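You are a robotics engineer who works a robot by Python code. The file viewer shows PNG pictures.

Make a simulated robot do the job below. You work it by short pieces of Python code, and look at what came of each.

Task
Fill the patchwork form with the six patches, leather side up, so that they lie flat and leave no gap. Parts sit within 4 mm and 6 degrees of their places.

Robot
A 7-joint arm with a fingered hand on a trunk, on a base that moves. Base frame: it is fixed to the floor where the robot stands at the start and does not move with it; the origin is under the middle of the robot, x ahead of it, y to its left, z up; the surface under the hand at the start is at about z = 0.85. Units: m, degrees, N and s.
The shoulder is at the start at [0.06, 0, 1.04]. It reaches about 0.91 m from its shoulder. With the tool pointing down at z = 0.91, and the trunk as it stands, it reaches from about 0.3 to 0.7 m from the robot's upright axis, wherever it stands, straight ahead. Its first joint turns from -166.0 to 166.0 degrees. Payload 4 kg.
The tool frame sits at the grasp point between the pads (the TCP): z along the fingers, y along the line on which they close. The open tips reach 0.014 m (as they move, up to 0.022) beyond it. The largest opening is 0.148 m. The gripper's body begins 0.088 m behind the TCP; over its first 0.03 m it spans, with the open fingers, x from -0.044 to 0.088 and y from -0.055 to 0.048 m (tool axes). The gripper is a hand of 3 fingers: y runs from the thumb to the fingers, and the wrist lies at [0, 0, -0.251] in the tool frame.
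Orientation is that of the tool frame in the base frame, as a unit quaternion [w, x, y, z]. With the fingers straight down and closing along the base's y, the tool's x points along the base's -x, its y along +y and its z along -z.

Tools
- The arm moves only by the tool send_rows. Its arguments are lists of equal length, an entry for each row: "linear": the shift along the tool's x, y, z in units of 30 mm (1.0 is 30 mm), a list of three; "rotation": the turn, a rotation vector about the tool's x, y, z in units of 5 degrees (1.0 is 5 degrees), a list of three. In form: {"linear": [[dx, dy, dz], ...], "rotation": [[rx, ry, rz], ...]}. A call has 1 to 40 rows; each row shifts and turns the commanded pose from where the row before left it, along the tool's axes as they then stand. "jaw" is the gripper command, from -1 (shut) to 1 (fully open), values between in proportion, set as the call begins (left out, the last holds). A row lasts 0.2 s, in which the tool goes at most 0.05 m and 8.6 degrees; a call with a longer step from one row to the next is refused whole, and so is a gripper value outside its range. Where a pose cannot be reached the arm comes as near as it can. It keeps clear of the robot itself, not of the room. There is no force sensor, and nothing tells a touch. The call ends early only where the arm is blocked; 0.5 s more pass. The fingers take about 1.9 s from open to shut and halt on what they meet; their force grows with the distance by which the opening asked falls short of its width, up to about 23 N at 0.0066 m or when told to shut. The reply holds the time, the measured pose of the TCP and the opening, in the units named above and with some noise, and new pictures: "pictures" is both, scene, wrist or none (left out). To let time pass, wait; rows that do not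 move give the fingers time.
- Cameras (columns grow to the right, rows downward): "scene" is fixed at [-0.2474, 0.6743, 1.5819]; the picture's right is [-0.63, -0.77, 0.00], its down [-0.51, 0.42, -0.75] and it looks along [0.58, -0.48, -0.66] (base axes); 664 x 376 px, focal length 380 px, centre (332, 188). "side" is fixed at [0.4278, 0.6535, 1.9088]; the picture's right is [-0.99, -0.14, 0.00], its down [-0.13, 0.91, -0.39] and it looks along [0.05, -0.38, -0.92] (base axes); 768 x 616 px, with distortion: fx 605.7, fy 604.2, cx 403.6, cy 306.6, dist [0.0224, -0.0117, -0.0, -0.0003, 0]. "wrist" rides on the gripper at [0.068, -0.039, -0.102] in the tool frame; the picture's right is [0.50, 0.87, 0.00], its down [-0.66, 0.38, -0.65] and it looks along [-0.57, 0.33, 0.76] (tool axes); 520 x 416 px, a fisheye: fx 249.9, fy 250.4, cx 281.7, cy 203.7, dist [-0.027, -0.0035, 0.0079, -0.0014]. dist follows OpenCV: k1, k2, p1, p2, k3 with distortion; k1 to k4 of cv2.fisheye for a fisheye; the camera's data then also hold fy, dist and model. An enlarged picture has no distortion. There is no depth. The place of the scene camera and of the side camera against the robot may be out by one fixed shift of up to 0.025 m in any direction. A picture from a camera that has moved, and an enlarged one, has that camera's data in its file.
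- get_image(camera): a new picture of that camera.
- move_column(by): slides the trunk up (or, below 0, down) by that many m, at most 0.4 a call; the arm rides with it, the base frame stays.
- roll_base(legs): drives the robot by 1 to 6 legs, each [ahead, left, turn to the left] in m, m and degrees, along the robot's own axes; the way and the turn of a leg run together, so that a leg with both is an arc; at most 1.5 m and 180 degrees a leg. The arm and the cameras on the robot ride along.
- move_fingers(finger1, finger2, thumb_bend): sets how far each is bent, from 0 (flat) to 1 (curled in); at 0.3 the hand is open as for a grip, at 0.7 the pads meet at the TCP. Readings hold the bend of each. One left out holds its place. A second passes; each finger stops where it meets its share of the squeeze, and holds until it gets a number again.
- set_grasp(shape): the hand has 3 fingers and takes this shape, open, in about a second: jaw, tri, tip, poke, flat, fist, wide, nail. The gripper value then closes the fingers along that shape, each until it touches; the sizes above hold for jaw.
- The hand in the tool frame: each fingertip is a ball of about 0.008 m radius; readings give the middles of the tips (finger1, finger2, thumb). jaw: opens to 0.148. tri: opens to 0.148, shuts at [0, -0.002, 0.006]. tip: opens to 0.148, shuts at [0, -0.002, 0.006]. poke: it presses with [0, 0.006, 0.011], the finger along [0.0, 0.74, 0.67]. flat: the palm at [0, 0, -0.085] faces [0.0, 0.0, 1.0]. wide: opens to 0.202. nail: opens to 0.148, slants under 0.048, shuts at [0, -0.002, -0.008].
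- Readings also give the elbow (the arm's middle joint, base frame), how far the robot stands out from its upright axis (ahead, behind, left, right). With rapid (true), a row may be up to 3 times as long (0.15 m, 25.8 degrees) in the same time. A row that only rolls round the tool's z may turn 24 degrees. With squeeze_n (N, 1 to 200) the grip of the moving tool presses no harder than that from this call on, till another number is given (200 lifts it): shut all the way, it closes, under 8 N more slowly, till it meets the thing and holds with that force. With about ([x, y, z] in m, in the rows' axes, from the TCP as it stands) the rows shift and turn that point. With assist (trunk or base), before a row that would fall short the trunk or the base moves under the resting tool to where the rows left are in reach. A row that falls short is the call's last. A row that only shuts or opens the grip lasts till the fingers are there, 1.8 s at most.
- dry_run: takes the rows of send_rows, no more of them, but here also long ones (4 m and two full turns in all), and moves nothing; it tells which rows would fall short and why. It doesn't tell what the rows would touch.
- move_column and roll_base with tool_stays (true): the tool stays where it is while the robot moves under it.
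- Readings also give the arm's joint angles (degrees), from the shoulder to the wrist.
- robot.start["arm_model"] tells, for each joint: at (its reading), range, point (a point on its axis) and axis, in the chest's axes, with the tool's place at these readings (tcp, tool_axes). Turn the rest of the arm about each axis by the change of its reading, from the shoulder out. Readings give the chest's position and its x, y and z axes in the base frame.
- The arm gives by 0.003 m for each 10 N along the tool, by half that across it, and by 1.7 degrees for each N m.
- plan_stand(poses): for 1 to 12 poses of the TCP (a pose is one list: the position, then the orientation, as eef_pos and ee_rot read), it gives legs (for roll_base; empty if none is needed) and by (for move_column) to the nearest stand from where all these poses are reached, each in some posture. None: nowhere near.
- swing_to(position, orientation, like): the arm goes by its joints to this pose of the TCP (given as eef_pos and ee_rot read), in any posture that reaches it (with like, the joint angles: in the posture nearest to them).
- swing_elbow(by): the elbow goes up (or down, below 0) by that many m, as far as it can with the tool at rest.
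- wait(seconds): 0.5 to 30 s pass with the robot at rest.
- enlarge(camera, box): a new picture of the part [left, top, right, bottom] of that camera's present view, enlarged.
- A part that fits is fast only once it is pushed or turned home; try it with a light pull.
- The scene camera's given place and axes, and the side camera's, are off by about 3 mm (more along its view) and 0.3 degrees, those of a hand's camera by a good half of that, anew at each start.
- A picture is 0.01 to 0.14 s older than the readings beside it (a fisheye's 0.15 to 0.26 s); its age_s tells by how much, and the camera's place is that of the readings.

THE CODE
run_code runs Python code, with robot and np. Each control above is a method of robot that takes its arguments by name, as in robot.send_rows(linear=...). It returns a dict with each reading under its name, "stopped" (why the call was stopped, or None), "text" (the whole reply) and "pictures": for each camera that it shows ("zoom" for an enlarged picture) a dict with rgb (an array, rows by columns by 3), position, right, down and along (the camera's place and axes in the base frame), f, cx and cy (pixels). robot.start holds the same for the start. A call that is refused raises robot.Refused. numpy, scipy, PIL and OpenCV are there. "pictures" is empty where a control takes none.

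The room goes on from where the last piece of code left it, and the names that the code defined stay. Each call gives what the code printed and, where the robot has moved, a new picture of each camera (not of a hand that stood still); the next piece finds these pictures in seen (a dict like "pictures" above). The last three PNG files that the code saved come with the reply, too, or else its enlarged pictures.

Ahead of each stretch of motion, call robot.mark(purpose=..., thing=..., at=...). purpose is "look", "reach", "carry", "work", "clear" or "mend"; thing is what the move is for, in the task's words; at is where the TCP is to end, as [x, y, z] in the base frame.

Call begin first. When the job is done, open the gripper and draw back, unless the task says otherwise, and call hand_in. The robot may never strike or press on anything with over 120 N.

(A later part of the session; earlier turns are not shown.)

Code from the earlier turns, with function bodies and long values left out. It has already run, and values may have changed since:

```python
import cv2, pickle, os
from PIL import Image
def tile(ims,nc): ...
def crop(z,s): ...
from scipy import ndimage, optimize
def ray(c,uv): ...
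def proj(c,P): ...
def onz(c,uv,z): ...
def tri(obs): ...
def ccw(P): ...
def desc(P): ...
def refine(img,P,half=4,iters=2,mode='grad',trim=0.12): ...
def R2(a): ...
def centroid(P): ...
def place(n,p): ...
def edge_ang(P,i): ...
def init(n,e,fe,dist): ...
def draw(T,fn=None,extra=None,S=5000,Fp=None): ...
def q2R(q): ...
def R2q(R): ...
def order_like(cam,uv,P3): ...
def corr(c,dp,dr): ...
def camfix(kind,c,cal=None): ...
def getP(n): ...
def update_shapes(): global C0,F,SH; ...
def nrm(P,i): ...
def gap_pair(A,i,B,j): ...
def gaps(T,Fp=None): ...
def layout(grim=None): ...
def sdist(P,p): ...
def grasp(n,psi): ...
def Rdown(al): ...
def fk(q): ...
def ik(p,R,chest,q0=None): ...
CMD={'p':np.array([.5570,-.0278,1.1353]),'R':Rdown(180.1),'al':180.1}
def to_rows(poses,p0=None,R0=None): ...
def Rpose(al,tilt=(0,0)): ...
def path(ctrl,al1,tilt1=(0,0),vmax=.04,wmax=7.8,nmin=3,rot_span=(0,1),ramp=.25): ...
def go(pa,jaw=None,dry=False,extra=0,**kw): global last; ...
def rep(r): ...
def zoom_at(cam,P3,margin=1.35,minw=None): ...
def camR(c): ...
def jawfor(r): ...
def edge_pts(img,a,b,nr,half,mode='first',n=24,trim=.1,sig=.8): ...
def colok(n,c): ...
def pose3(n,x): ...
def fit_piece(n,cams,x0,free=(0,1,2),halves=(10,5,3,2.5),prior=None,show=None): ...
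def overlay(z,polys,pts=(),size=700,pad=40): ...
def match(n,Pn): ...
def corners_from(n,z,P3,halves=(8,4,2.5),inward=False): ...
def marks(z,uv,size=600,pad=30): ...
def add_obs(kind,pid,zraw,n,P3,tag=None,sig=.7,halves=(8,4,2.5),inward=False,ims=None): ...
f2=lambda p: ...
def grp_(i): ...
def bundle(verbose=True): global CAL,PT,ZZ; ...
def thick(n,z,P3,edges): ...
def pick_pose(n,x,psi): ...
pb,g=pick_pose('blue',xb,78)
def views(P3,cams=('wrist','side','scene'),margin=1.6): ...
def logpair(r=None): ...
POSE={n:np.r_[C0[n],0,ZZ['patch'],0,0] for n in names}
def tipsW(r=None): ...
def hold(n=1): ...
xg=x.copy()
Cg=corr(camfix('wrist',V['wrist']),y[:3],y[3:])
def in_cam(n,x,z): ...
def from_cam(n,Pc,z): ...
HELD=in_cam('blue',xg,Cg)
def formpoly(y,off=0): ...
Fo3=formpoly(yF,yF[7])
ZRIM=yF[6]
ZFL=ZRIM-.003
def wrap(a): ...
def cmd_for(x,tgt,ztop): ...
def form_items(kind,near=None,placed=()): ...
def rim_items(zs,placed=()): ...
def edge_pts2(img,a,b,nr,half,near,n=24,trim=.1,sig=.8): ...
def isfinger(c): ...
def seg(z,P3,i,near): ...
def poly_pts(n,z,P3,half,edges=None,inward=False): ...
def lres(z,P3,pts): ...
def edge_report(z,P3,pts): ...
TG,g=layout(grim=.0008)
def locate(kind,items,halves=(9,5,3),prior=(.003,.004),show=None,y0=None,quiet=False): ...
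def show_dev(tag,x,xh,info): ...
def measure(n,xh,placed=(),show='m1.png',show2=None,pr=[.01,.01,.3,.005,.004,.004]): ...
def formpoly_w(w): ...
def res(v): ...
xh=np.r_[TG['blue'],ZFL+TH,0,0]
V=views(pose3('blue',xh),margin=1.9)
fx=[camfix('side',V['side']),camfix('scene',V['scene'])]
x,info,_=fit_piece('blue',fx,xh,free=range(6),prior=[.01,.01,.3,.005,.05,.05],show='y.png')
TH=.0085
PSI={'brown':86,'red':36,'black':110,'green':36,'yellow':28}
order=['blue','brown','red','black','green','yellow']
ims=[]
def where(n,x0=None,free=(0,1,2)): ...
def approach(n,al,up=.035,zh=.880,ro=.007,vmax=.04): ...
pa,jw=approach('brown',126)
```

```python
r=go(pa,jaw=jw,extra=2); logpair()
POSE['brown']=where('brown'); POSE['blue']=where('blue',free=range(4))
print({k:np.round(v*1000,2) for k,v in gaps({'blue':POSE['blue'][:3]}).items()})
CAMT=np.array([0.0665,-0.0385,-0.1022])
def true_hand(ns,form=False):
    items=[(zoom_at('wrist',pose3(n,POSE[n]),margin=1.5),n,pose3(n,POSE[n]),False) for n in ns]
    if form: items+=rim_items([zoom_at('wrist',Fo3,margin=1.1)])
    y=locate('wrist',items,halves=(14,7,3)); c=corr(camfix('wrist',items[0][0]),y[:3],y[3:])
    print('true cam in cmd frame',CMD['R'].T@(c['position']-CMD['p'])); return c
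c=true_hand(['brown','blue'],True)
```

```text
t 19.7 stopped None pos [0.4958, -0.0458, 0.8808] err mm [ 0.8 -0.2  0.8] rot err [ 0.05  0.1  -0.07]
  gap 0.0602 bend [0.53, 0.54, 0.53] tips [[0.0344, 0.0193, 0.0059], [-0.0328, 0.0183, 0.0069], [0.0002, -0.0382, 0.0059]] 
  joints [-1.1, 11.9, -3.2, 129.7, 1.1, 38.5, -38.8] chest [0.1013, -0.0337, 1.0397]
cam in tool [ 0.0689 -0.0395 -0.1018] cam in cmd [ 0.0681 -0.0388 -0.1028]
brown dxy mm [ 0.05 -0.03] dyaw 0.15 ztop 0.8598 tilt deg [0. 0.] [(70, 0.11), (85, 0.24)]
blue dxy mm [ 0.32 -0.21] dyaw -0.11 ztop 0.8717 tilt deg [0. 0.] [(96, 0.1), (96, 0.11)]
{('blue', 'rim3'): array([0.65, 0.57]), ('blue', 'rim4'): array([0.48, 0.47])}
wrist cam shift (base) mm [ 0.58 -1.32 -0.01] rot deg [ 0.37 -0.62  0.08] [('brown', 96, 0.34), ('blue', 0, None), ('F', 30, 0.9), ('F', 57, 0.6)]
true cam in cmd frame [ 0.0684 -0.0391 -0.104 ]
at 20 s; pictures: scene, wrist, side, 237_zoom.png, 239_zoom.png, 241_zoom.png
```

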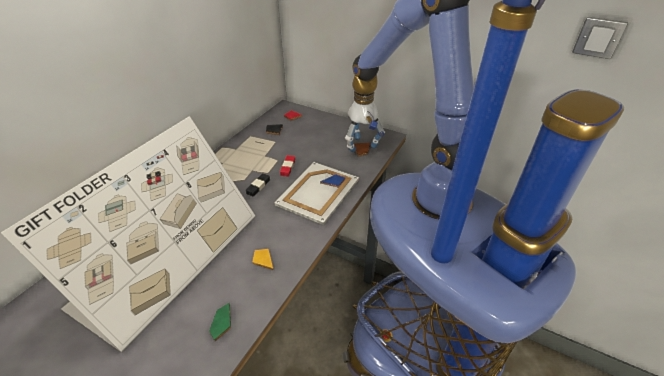

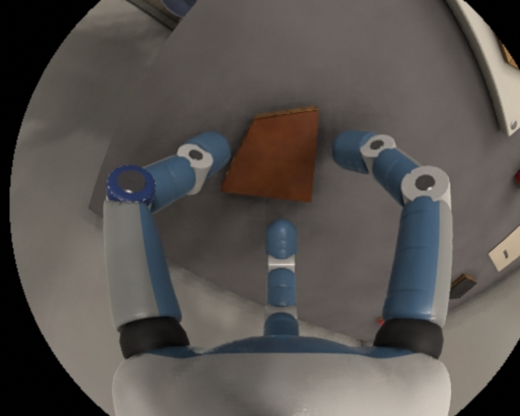

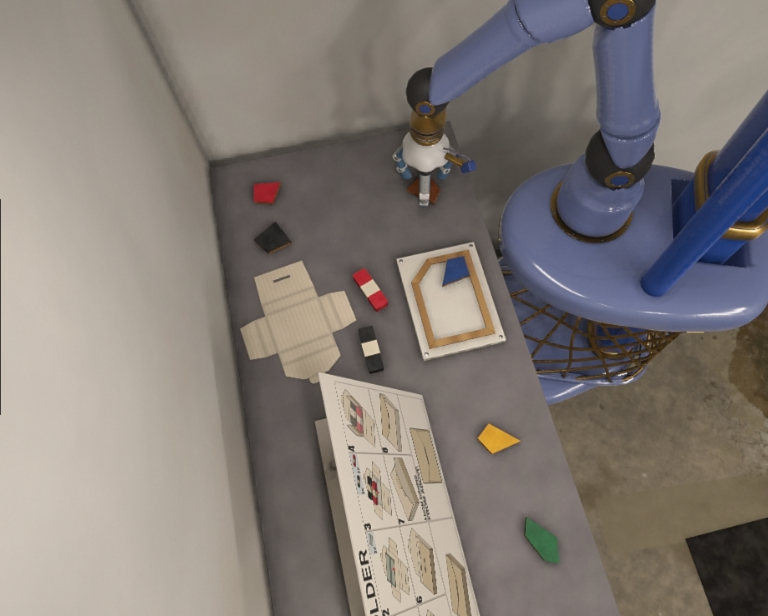

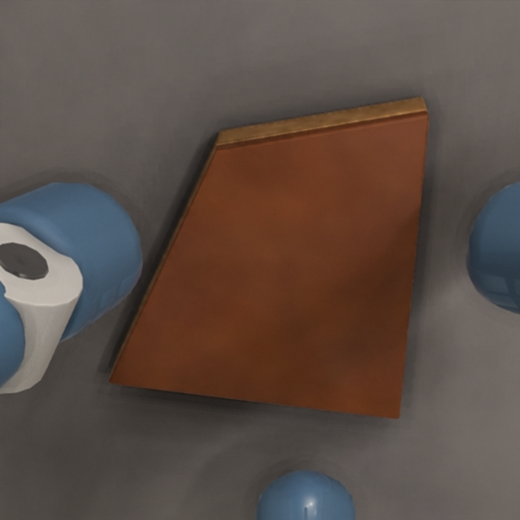

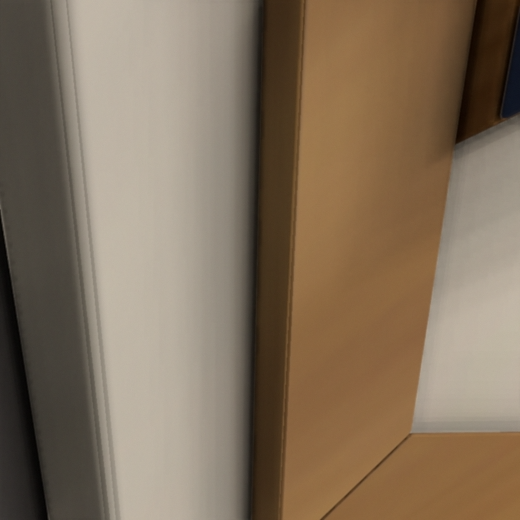

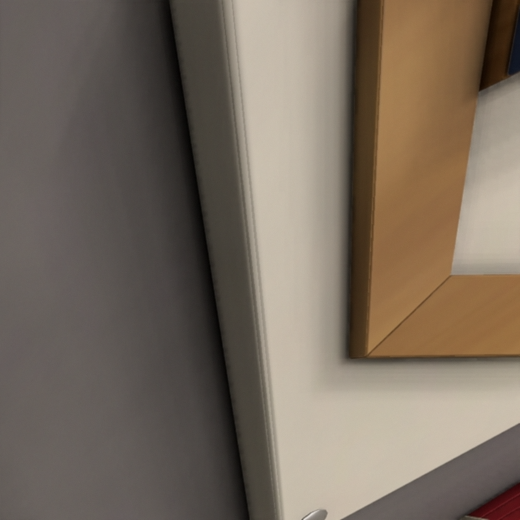

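```python
gb=grasp('blue',np.radians(78))
GCw=np.r_[xg[:2]+R2(xg[2])@gb['c'],ZZ['patch']]; GC=(GCw-Cg['position'])@camR(Cg)   # grip centre at the patch top's level, camera frame
print('blue grip: cam z',Cg['position'][2],'centre - cmd',(GCw[:2]-pb)*1000, 'GC',GC)
def descend_target(n,c):
    p,g=pick_pose(n,POSE[n],PSI[n]); now=camR(c)@GC+c['position']; d=np.r_[p,ZZ['patch']]-now
    print('needed move mm',np.round(d*1000,1)); return CMD['p']+d
pt=descend_target('brown',c); print(pt)
```

```text
blue grip: cam z 0.9707853126382825 centre - cmd [1.9519 0.8189] GC [-0.0016 -0.0124  0.1357]
needed move mm [ -0.8   0.5 -13.8]
[ 0.4942 -0.0451  0.8662]
at 20 s; pictures: none, as the robot has not moved
```

```python
r=go(path([pt],CMD['al'],vmax=.007))
def close_and_check(n,others=(),form=False):
    global HELD,XG
    r=go(hold(1),jaw=-1,squeeze_n=5); logpair()
    V=views(pose3(n,POSE[n]),margin=1.9); fx=[camfix('side',V['side']),camfix('scene',V['scene'])]
    x,info,_=fit_piece(n,fx,POSE[n],free=(0,1,2),show='grip.png'); show_dev('gripped',x,POSE[n],info); XG=x
    items=[(V['wrist'],n,pose3(n,x),False)]+[(zoom_at('wrist',pose3(m,POSE[m]),margin=1.5),m,pose3(m,POSE[m]),False) for m in others]
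    y=locate('wrist',items,halves=(14,7,3),prior=(.003,.002)); c=corr(camfix('wrist',V['wrist']),y[:3],y[3:]); HELD=in_cam(n,x,c)
    print('cam z',c['position'][2]); return r
r=close_and_check('brown')
```

```text
t 20.6 stopped None pos [0.4944, -0.045, 0.8665] err mm [0.2 0.1 0.3] rot err [ 0.    0.   -0.07]
  gap 0.0602 bend [0.53, 0.54, 0.53] tips [[0.0344, 0.0193, 0.0059], [-0.0328, 0.0183, 0.0069], [0.0002, -0.0382, 0.0059]] 
  joints [-1.1, 13.8, -3.1, 130.6, 1.2, 35.7, -38.8] chest [0.1013, -0.0337, 1.0397]
t 21.6 stopped None pos [0.4944, -0.045, 0.8668] err mm [0.2 0.1 0.6] rot err [ 0.    0.   -0.07]
  gap 0.0472 bend [0.58, 0.58, 0.56] tips [[0.026, 0.0151, 0.0063], [-0.0255, 0.0151, 0.0055], [-0.0006, -0.0325, 0.0063]] 
  joints [-1.1, 13.7, -3.1, 130.6, 1.2, 35.7, -38.8] chest [0.1013, -0.0337, 1.0397]
cam in tool [ 0.0676 -0.0371 -0.1013] cam in cmd [ 0.0676 -0.0368 -0.1019]
gripped dxy mm [-0.95  0.72] dyaw 1.75 ztop 0.8598 tilt deg [0. 0.] [(63, 0.13), (57, 0.38)]
wrist cam shift (base) mm [-2.3  -1.81 -0.48] rot deg [-0.42 -0.5   0.7 ] [('brown', 73, 0.1)]
cam z 0.9688277994704645
at 22 s; pictures: scene, wrist, side, grip.png
```

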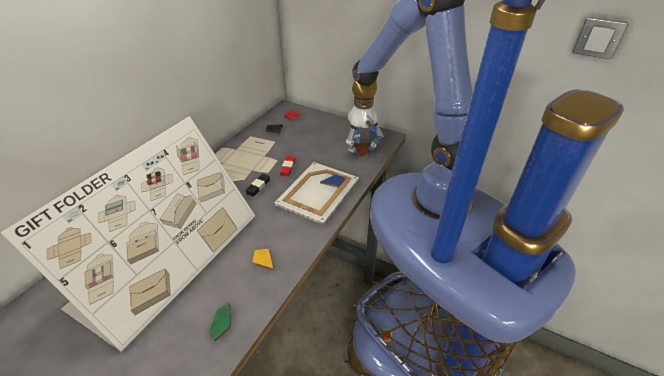

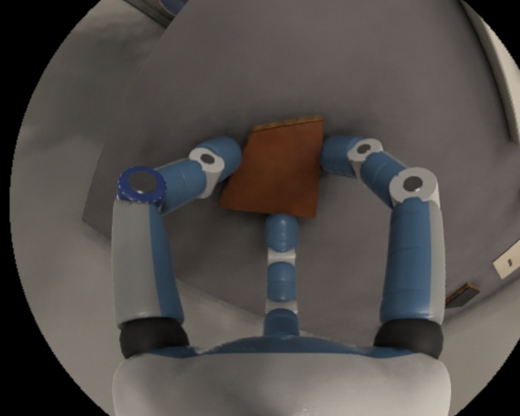

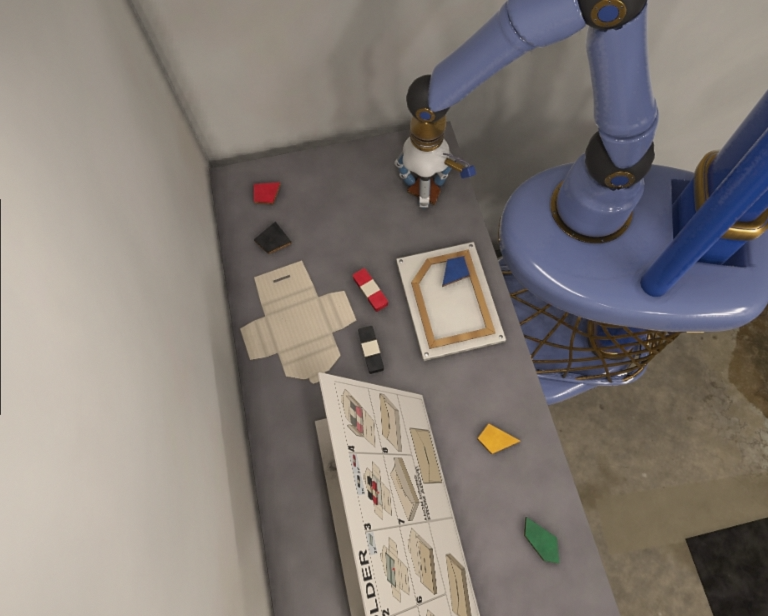

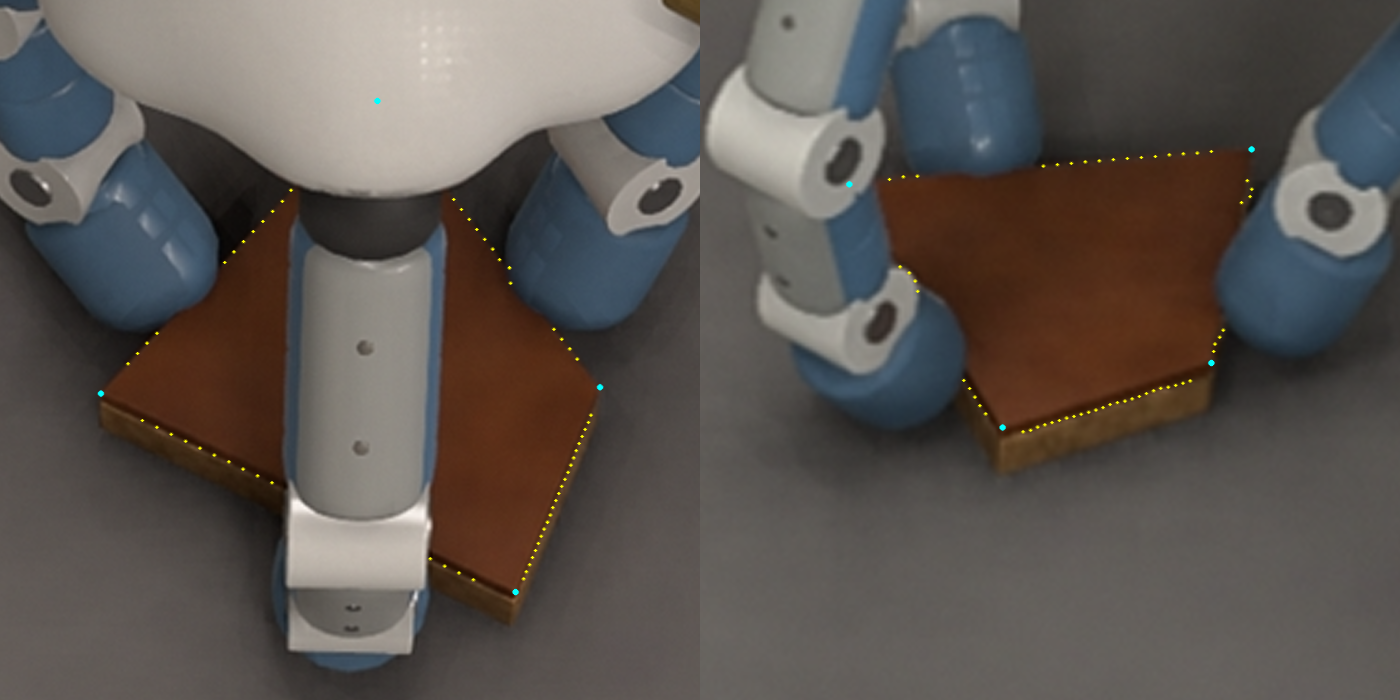

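```python
PLACED=['blue']; ZTOP=.8717; TH=.0087
def gaps_of(n,p):
    T={m:POSE[m][:3] for m in PLACED}; T[n]=np.array(p[:3]); return {(k[1] if k[0]==n else k[0]):v for k,v in gaps(T).items() if n in k}
def pg(n,p): print('   gaps',{k:np.round(v*1000,2).tolist() for k,v in gaps_of(n,p).items()})
def target(n,want):
    s=optimize.least_squares(lambda p:np.concatenate([gaps_of(n,p)[k]*1000-w for k,w in want.items()]),TG[n],x_scale=1e-3); pg(n,s.x); return s.x
def carry(n,tgt,ztop,up=.035,vmax=.035,lift=.016):
    pt,al=cmd_for(XG,tgt,ztop); print(pt,al)
    robot.mark(purpose='carry',thing='the %s patch'%n,at=[float(pt[0]),float(pt[1]),float(pt[2]-.004)])
    p0=CMD['p'].copy(); R0=CMD['R']
    first=[(p0+[0,0,h],R0) for h in(.004,.011)]
    CMD['p']=p0+[0,0,.011]
    pa=path([p0+[0,0,.011+up],p0+[0,0,.011+up*1.2],pt+[0,0,up*1.3],pt],al,vmax=vmax,rot_span=(0,.92),ramp=.18); CMD['p']=p0
    poses=first+pa[0]; print('rows',len(poses),'zmax',max(q[0][2] for q in poses),'last',[np.round((q[0]-pt)*1000,1).tolist() for q in poses[-5:]])
    return poses,pa[1],pa[2]
TB=target('brown',{'rim3':.9,'blue':1.2})
pa=carry('brown',TB,ZTOP+TH+.0025)
r=go(pa,extra=3); logpair()
xh=np.r_[TB,ZTOP+TH+.0025,0,0]
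x,V,zw=measure('brown',xh,placed=PLACED,show='m1.png'); pg('brown',x)
```

```text
gaps {'rim3': [0.88, 0.92], 'blue': [1.24, 1.16]}
[0.3927 0.1843 0.8894] 259.48300328580103
rows 25 zmax 0.9186454505135846 last [[8.3, -18.7, 17.8], [3.6, -8.2, 12.6], [0.9, -2.1, 6.7], [0.1, -0.1, 1.8], [0.0, 0.0, 0.0]]
t 27.3 stopped None pos [0.394, 0.1847, 0.8893] err mm [ 1.3  0.4 -0.1] rot err [ 0.15 -0.18 -0.19]
  gap 0.0465 bend [0.58, 0.58, 0.57] tips [[0.0268, 0.0144, 0.0059], [-0.0255, 0.0151, 0.0055], [0.0, -0.0322, 0.0063]] 
  joints [-20.2, 9.3, 24.7, 132.2, -6.0, 39.3, -120.0] chest [0.1012, -0.0336, 1.0397]
cam in tool [ 0.0666 -0.0392 -0.1022] cam in cmd [ 0.0665 -0.0399 -0.102 ]
wrist cam shift (base) mm [ 1.92 -1.09  0.31] rot deg [0.02 0.31 0.07] [('F', 55, 0.3), ('F', 76, 0.16), ('blue', 34, 1.21), ('F', 90, 0.32), ('F', 122, 0.22), ('blue', 49, 0.39), ('F', 57, 0.24), ('F', 99, 0.23), ('blue', 69, 0.73)]
wrist dxy mm [1.29 3.37] dyaw 0.59 ztop 0.8782 tilt deg [-0.    1.92] [(48, 0.09)]
fixed dxy mm [ 3.33 -0.58] dyaw 0.32 ztop 0.8833 tilt deg [0.54 1.68] [(29, 0.14), (48, 0.07)]
all   dxy mm [ 3.76 -0.91] dyaw 0.72 ztop 0.8828 tilt deg [0.69 1.99] [(79, 0.21), (29, 0.97), (48, 0.13)]
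     {'e0': (18, -0.01), 'e1n': (24, -0.04), 'e2n': (17, -0.36), 'e3': (20, -0.04)}
     {'e2': (15, 0.35), 'e3n': (14, -0.09)}
     {'e0n': (15, -0.01), 'e1': (24, -0.07), 'e2': (4, -0.2), 'e3n': (5, -0.24)}
   gaps {'rim3': [3.67, 4.51], 'blue': [-1.82, -1.47]}
at 27 s; pictures: scene, wrist, side, m1.png
```

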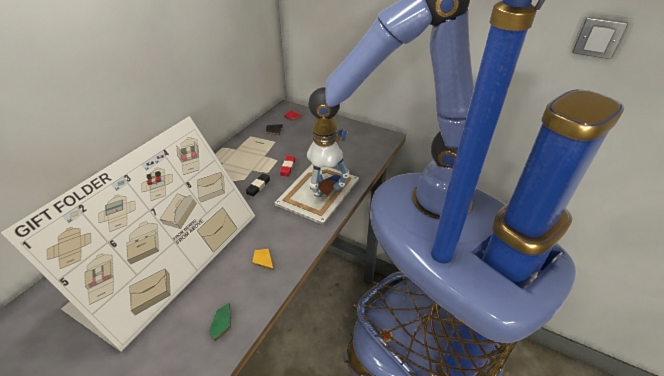

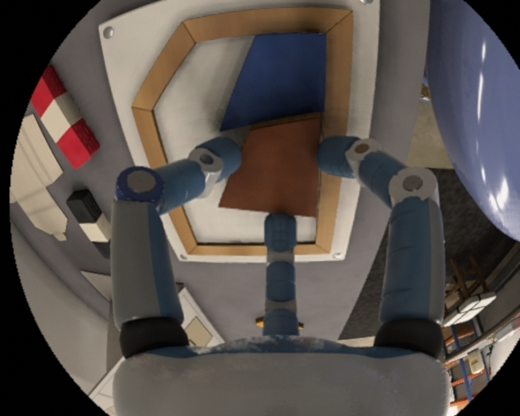

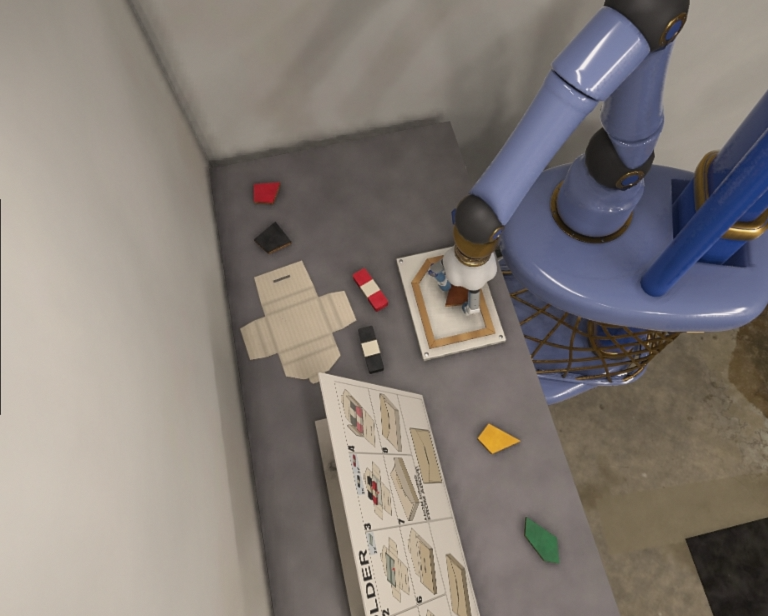

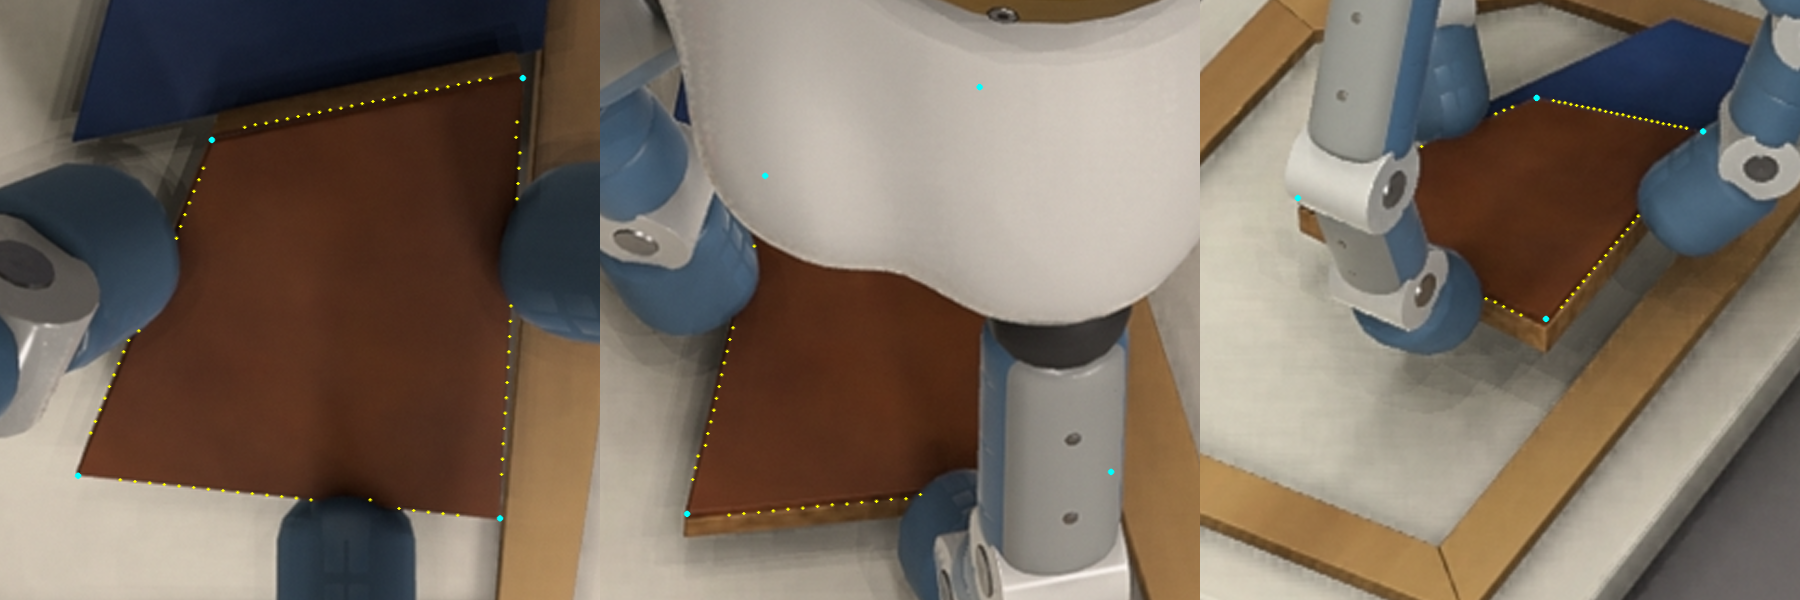

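```python
def measure(n,xh,placed=(),show='m1.png',show2=None,pr=[.01,.01,.3,.005,.01,.01],x0=None):
    V=views(pose3(n,xh),margin=2.0); zA=V['wrist']
    zB=zoom_at('wrist',Fo3[[2,3,4]],margin=1.05); zC=zoom_at('wrist',Fo3[[0,1,4]],margin=1.1)
    y=locate('wrist',rim_items([zA,zB,zC],placed),show=show2,halves=(14,7,3)); zw=corr(camfix('wrist',zA),y[:3],y[3:]); fx=[camfix('side',V['side']),camfix('scene',V['scene'])]
    xr=from_cam(n,HELD,zw); show_dev('rigid',xr,xh,'')
    xw,info,_=fit_piece(n,[zw],xr,free=range(6),prior=[.01,.01,.3,.005,.05,.05],halves=(7,4,3)); show_dev('wrist',xw,xh,info)
    x,info,_=fit_piece(n,fx,xr,free=range(6),prior=pr,halves=(7,4,3)); show_dev('fixed',x,xh,info)
    x,info,P_=fit_piece(n,[zw]+fx,xr,free=range(6),prior=pr,halves=(7,4,3)); show_dev('all  ',x,xh,info)
    for z,p in zip([zw]+fx,P_): print('    ',edge_report(z,pose3(n,x),p))
    Image.fromarray(tile([overlay(z,[pose3(n,x)],p,size=600,pad=50) for z,p in zip([zw]+fx,P_)],3)).save(show)
    pg(n,x); return x,V,zw
x,V,zw=measure('brown',xh,placed=PLACED,show='m2.png',show2='m3.png')
```

```text
wrist cam shift (base) mm [ 2.02 -1.01  0.35] rot deg [-0.    0.35  0.07] [('F', 85, 0.41), ('F', 77, 0.14), ('blue', 25, 1.95), ('F', 89, 0.33), ('F', 122, 0.24), ('blue', 61, 0.44), ('F', 51, 0.27), ('F', 99, 0.25), ('blue', 74, 0.89)]
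rigid dxy mm [ 3.03 -0.37] dyaw -0.87 ztop 0.8835 tilt deg [-0.39  0.24] 
wrist dxy mm [ 3.51 -0.52] dyaw 0.34 ztop 0.8820 tilt deg [1.84 2.03] [(81, 0.13)]
fixed dxy mm [ 3.33 -0.58] dyaw 0.30 ztop 0.8834 tilt deg [0.53 1.67] [(29, 0.13), (49, 0.08)]
all   dxy mm [ 3.79 -0.87] dyaw 0.69 ztop 0.8828 tilt deg [0.64 1.83] [(81, 0.2), (29, 0.94), (49, 0.13)]
     {'e0': (18, 0.0), 'e1n': (24, -0.04), 'e2n': (17, -0.36), 'e3': (22, -0.05)}
     {'e2': (15, 0.39), 'e3n': (14, -0.07)}
     {'e0n': (16, -0.01), 'e1': (24, -0.06), 'e2': (4, -0.15), 'e3n': (5, -0.16)}
   gaps {'rim3': [3.72, 4.53], 'blue': [-1.78, -1.46]}
at 27 s; pictures: m3.png, m2.png
```

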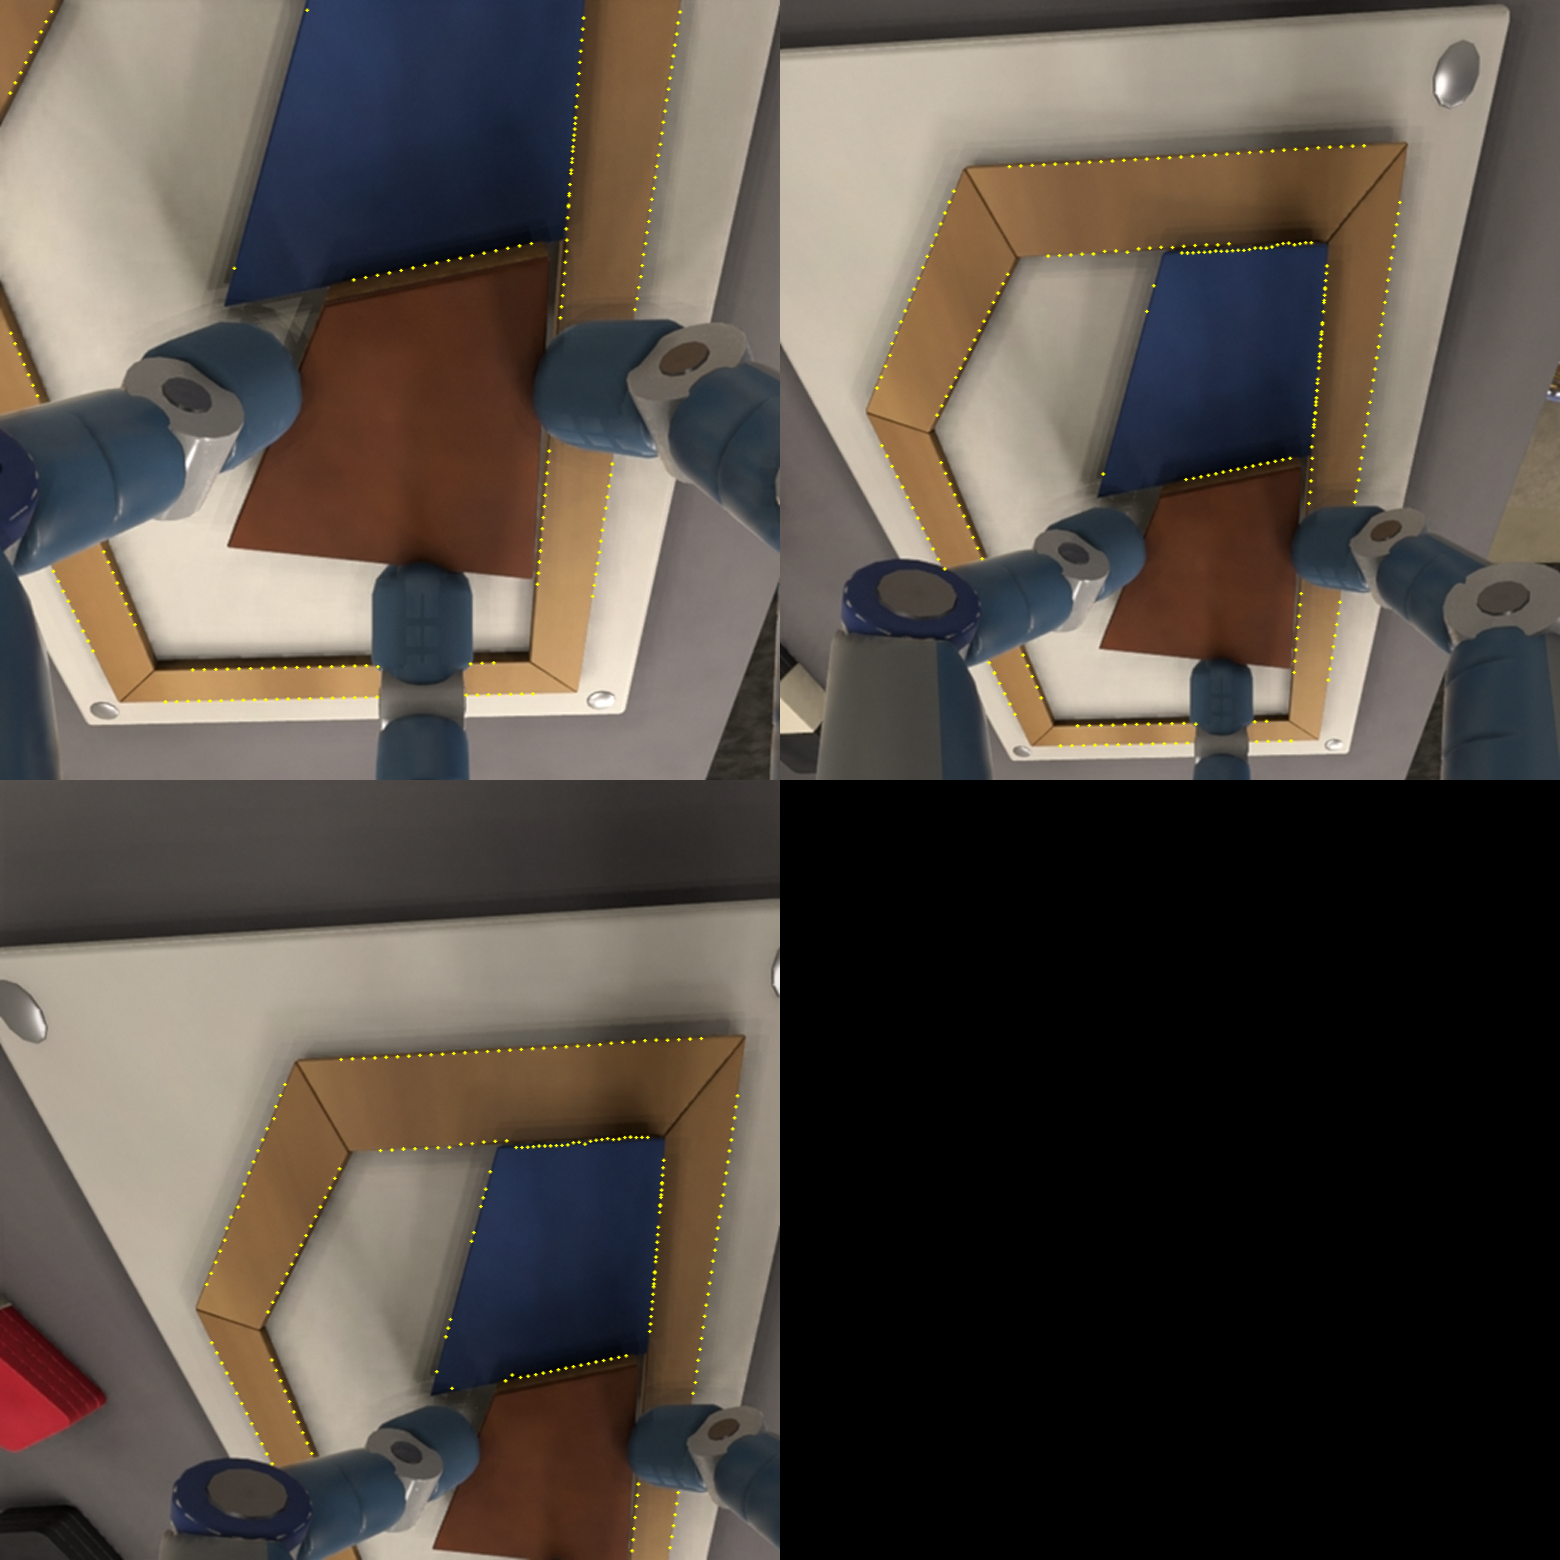

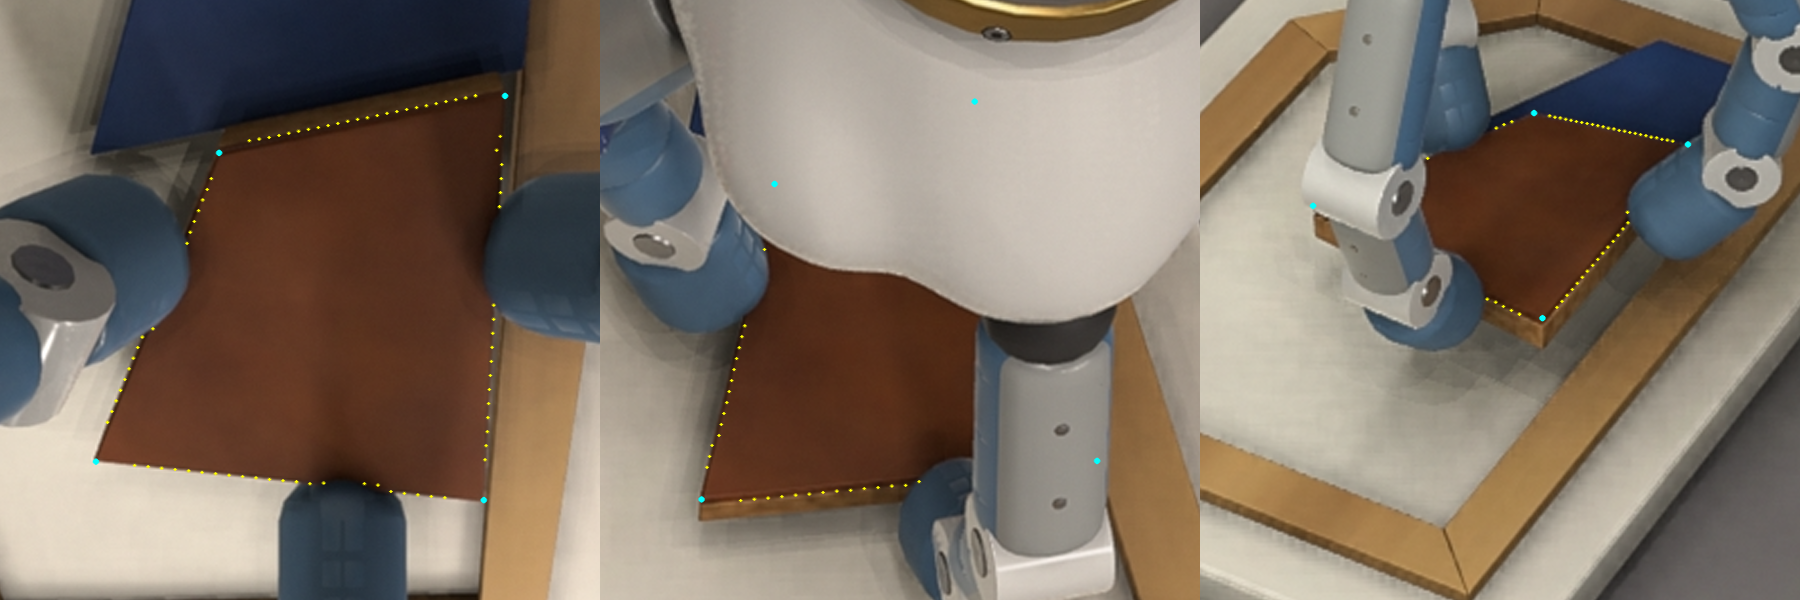

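```python
def nudge(n,xe,tgt,ztop,extra=3,nmin=2,vmax=.004):
    pt,al=cmd_for(xe,tgt,ztop); print('move mm',np.round((pt-CMD['p'])*1000,2),'yaw',round(al-CMD['al'],2))
    r=go(path([pt],al,tilt1=CMD['tilt'],nmin=nmin,vmax=vmax),extra=extra); return np.r_[tgt[:3],ztop,0,0]
xe=xh+[.0034,-.00055,np.radians(.3),0,0,0]
xh=nudge('brown',xe,TB,ZTOP+TH+.0008)
x,V,zw=measure('brown',xh,show='m4.png')
```

```text
move mm [-3.39  0.58 -1.7 ] yaw -0.3
t 28.4 stopped None pos [0.3896, 0.185, 0.8885] err mm [0.3 0.1 0.8] rot err [ 0.15 -0.18  0.11]
  gap 0.0465 bend [0.58, 0.58, 0.57] tips [[0.0268, 0.0144, 0.0059], [-0.0255, 0.0151, 0.0055], [0.0, -0.0322, 0.0063]] 
  joints [-20.5, 9.2, 24.8, 132.7, -6.0, 38.9, -119.4] chest [0.1012, -0.0336, 1.0397]
wrist cam shift (base) mm [ 1.01 -1.65  0.11] rot deg [0.26 0.16 0.13] [('F', 45, 0.18), ('F', 76, 0.1), ('F', 69, 0.16), ('F', 121, 0.23), ('F', 46, 0.2), ('F', 99, 0.25)]
rigid dxy mm [-0.57 -0.03] dyaw -0.83 ztop 0.8820 tilt deg [-0.18  0.06] 
wrist dxy mm [-0.08 -0.24] dyaw 0.51 ztop 0.8807 tilt deg [1.89 2.  ] [(80, 0.09)]
fixed dxy mm [-0.16  0.  ] dyaw 0.38 ztop 0.8821 tilt deg [0.64 1.8 ] [(30, 0.12), (48, 0.08)]
all   dxy mm [ 0.22 -0.51] dyaw 1.01 ztop 0.8815 tilt deg [0.69 2.34] [(80, 0.21), (28, 0.64), (48, 0.25)]
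     {'e0': (19, 0.0), 'e1n': (24, -0.04), 'e2n': (16, -0.43), 'e3': (21, -0.03)}
     {'e2': (15, 0.23), 'e3n': (13, -0.11)}
     {'e0n': (15, 0.15), 'e1': (24, -0.03), 'e2': (4, -0.36), 'e3n': (5, -0.33)}
   gaps {'rim3': [0.37, 1.53], 'blue': [0.2, 0.72]}
at 28 s; pictures: scene, wrist, side, m4.png
```

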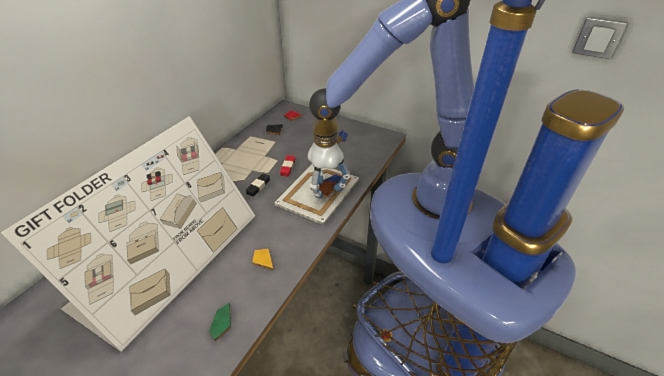

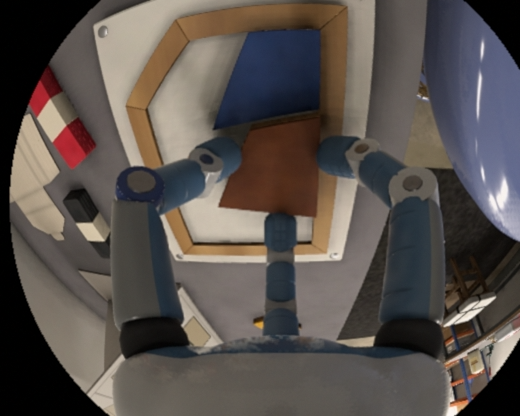

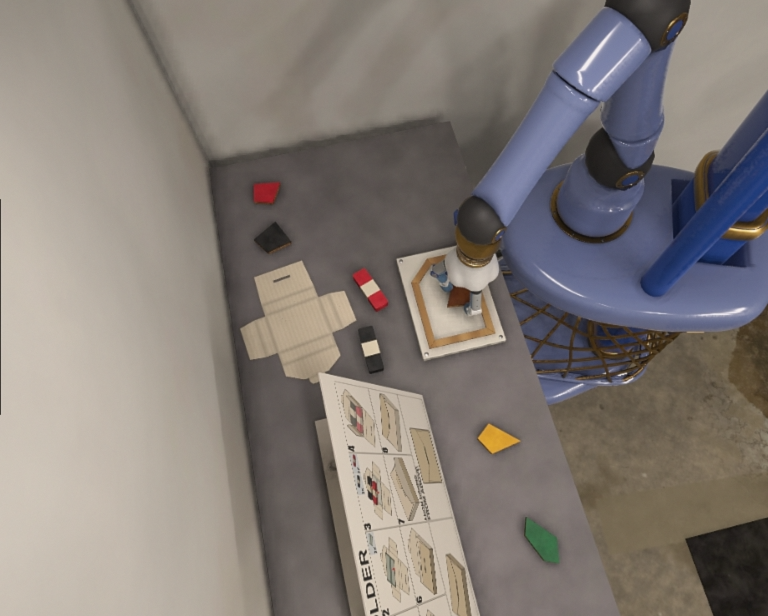

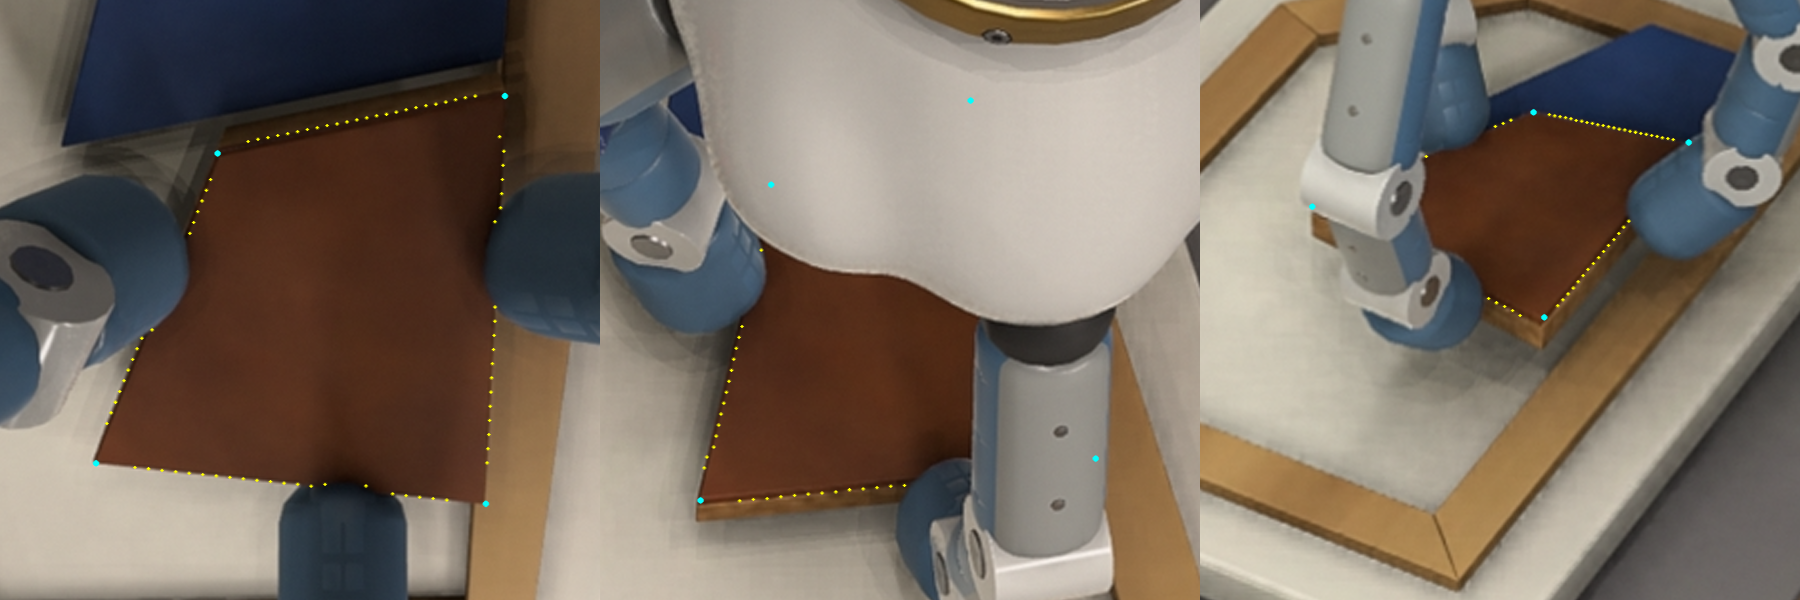

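```python
xe=xh+[-.0001,-.0002,np.radians(.45),.0005,0,0]
xh=nudge('brown',xe,TB,ZRIM+TH+.0002,nmin=3)
x,V,zw=measure('brown',xh,show='m5.png')
```

```text
move mm [ 0.11  0.24 -6.01] yaw -0.45
t 29.9 stopped None pos [0.3896, 0.186, 0.8835] err mm [0.2 0.8 1.9] rot err [ 0.15 -0.18  0.07]
  gap 0.0465 bend [0.58, 0.58, 0.57] tips [[0.0268, 0.0144, 0.0059], [-0.026, 0.0139, 0.0061], [0.0, -0.0322, 0.0063]] 
  joints [-20.9, 10.1, 24.6, 133.0, -6.7, 37.8, -118.2] chest [0.1012, -0.0336, 1.0397]
wrist cam shift (base) mm [ 1.12 -0.64  0.26] rot deg [0.2  0.21 0.03] [('F', 49, 0.15), ('F', 77, 0.14), ('F', 65, 0.18), ('F', 121, 0.24), ('F', 51, 0.24), ('F', 97, 0.27)]
rigid dxy mm [-0.27  0.35] dyaw -1.40 ztop 0.8763 tilt deg [-0.21  0.13] 
wrist dxy mm [0.2  0.08] dyaw 0.07 ztop 0.8750 tilt deg [1.73 2.23] [(79, 0.07)]
fixed dxy mm [0.07 0.27] dyaw -0.03 ztop 0.8762 tilt deg [0.81 2.  ] [(27, 0.09), (49, 0.12)]
all   dxy mm [ 0.36 -0.16] dyaw 0.51 ztop 0.8756 tilt deg [0.81 2.57] [(80, 0.17), (28, 0.39), (50, 0.18)]
     {'e0': (18, 0.07), 'e1n': (24, -0.03), 'e2n': (17, 0.06), 'e3': (21, -0.01)}
     {'e2': (15, 0.17), 'e3n': (13, -0.02)}
     {'e0n': (15, 0.14), 'e1': (24, -0.03), 'e2': (5, -0.41), 'e3n': (6, -0.39)}
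   gaps {'rim3': [0.89, 1.49], 'blue': [0.68, 0.9]}
at 30 s; pictures: scene, wrist, side, m5.png
```

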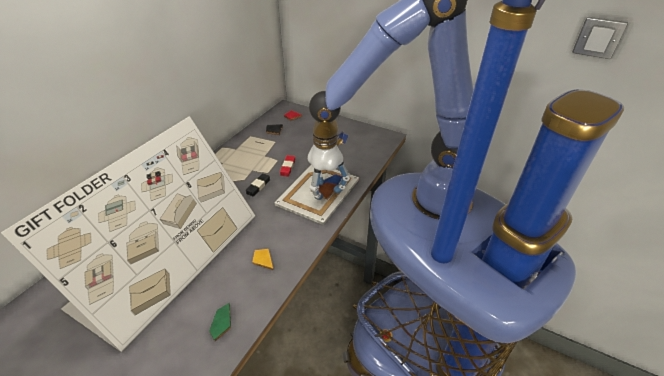

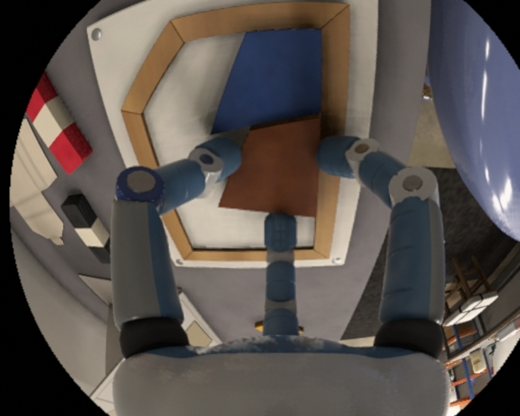

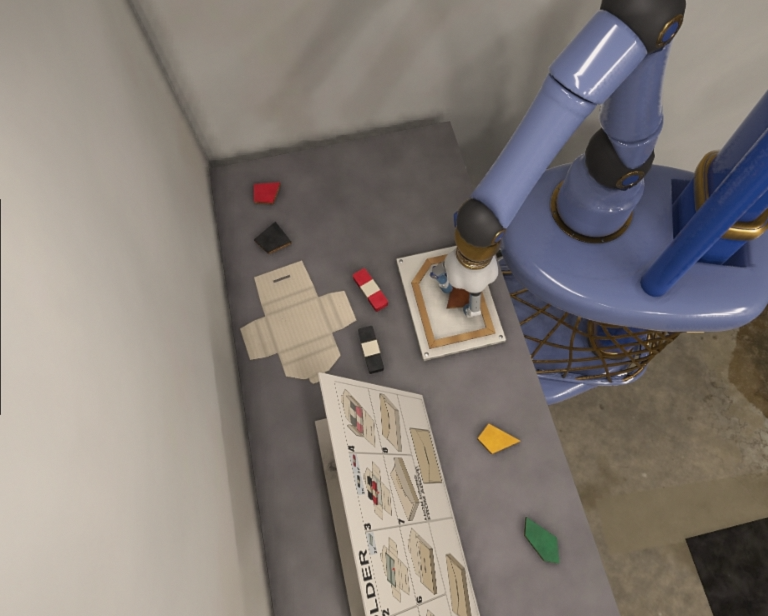

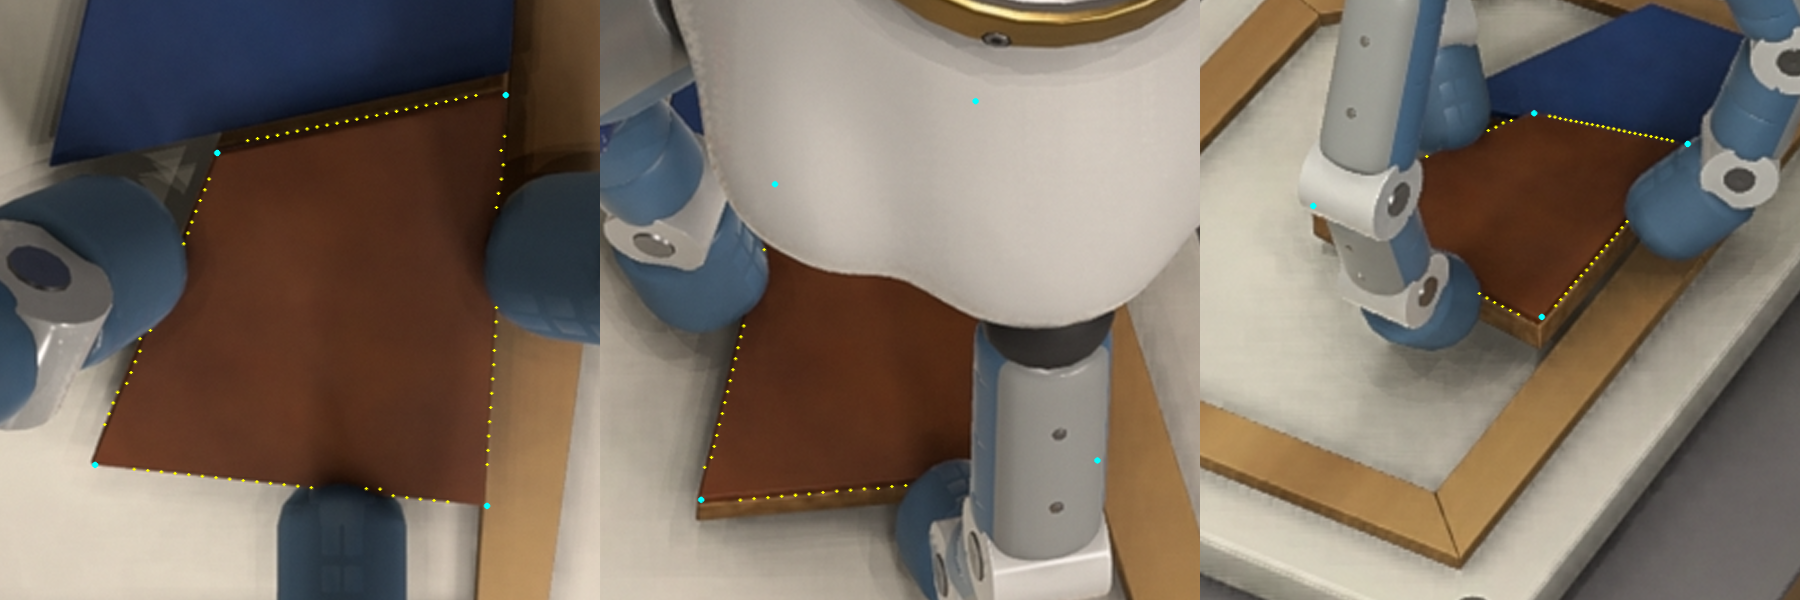

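```python
def release(n,tgt,ropen):
    robot.mark(purpose='clear',thing='the %s patch'%n,at=[float(v) for v in CMD['p']])
    r=go(hold(1),jaw=jawfor(ropen))
    xh=np.r_[tgt[:3],ZTOP,0,0]
    V=views(pose3(n,xh),cams=('side','scene'),margin=1.9); fx=[camfix('side',V['side']),camfix('scene',V['scene'])]
    x,info,_=fit_piece(n,fx,xh,free=range(6),prior=[.01,.01,.3,.005,.1,.1],show='rel.png'); show_dev('released',x,xh,info); pg(n,x); return x
x=release('brown',TB,.035)
```

```text
t 31.0 stopped None pos [0.3896, 0.1859, 0.8835] err mm [0.2 0.7 1.9] rot err [ 0.15 -0.18  0.07]
  gap 0.0531 bend [0.56, 0.55, 0.56] tips [[0.0302, 0.0168, 0.006], [-0.0313, 0.0173, 0.006], [0.0, -0.0349, 0.0058]] 
  joints [-20.9, 10.1, 24.6, 133.0, -6.7, 37.8, -118.2] chest [0.1012, -0.0336, 1.0397]
released dxy mm [0.04 0.36] dyaw 0.80 ztop 0.8722 tilt deg [-0.02 -0.08] [(36, 0.09), (63, 0.1)]
   gaps {'rim3': [0.63, 1.56], 'blue': [1.14, 1.54]}
at 31 s; pictures: scene, wrist, side, rel.png
```

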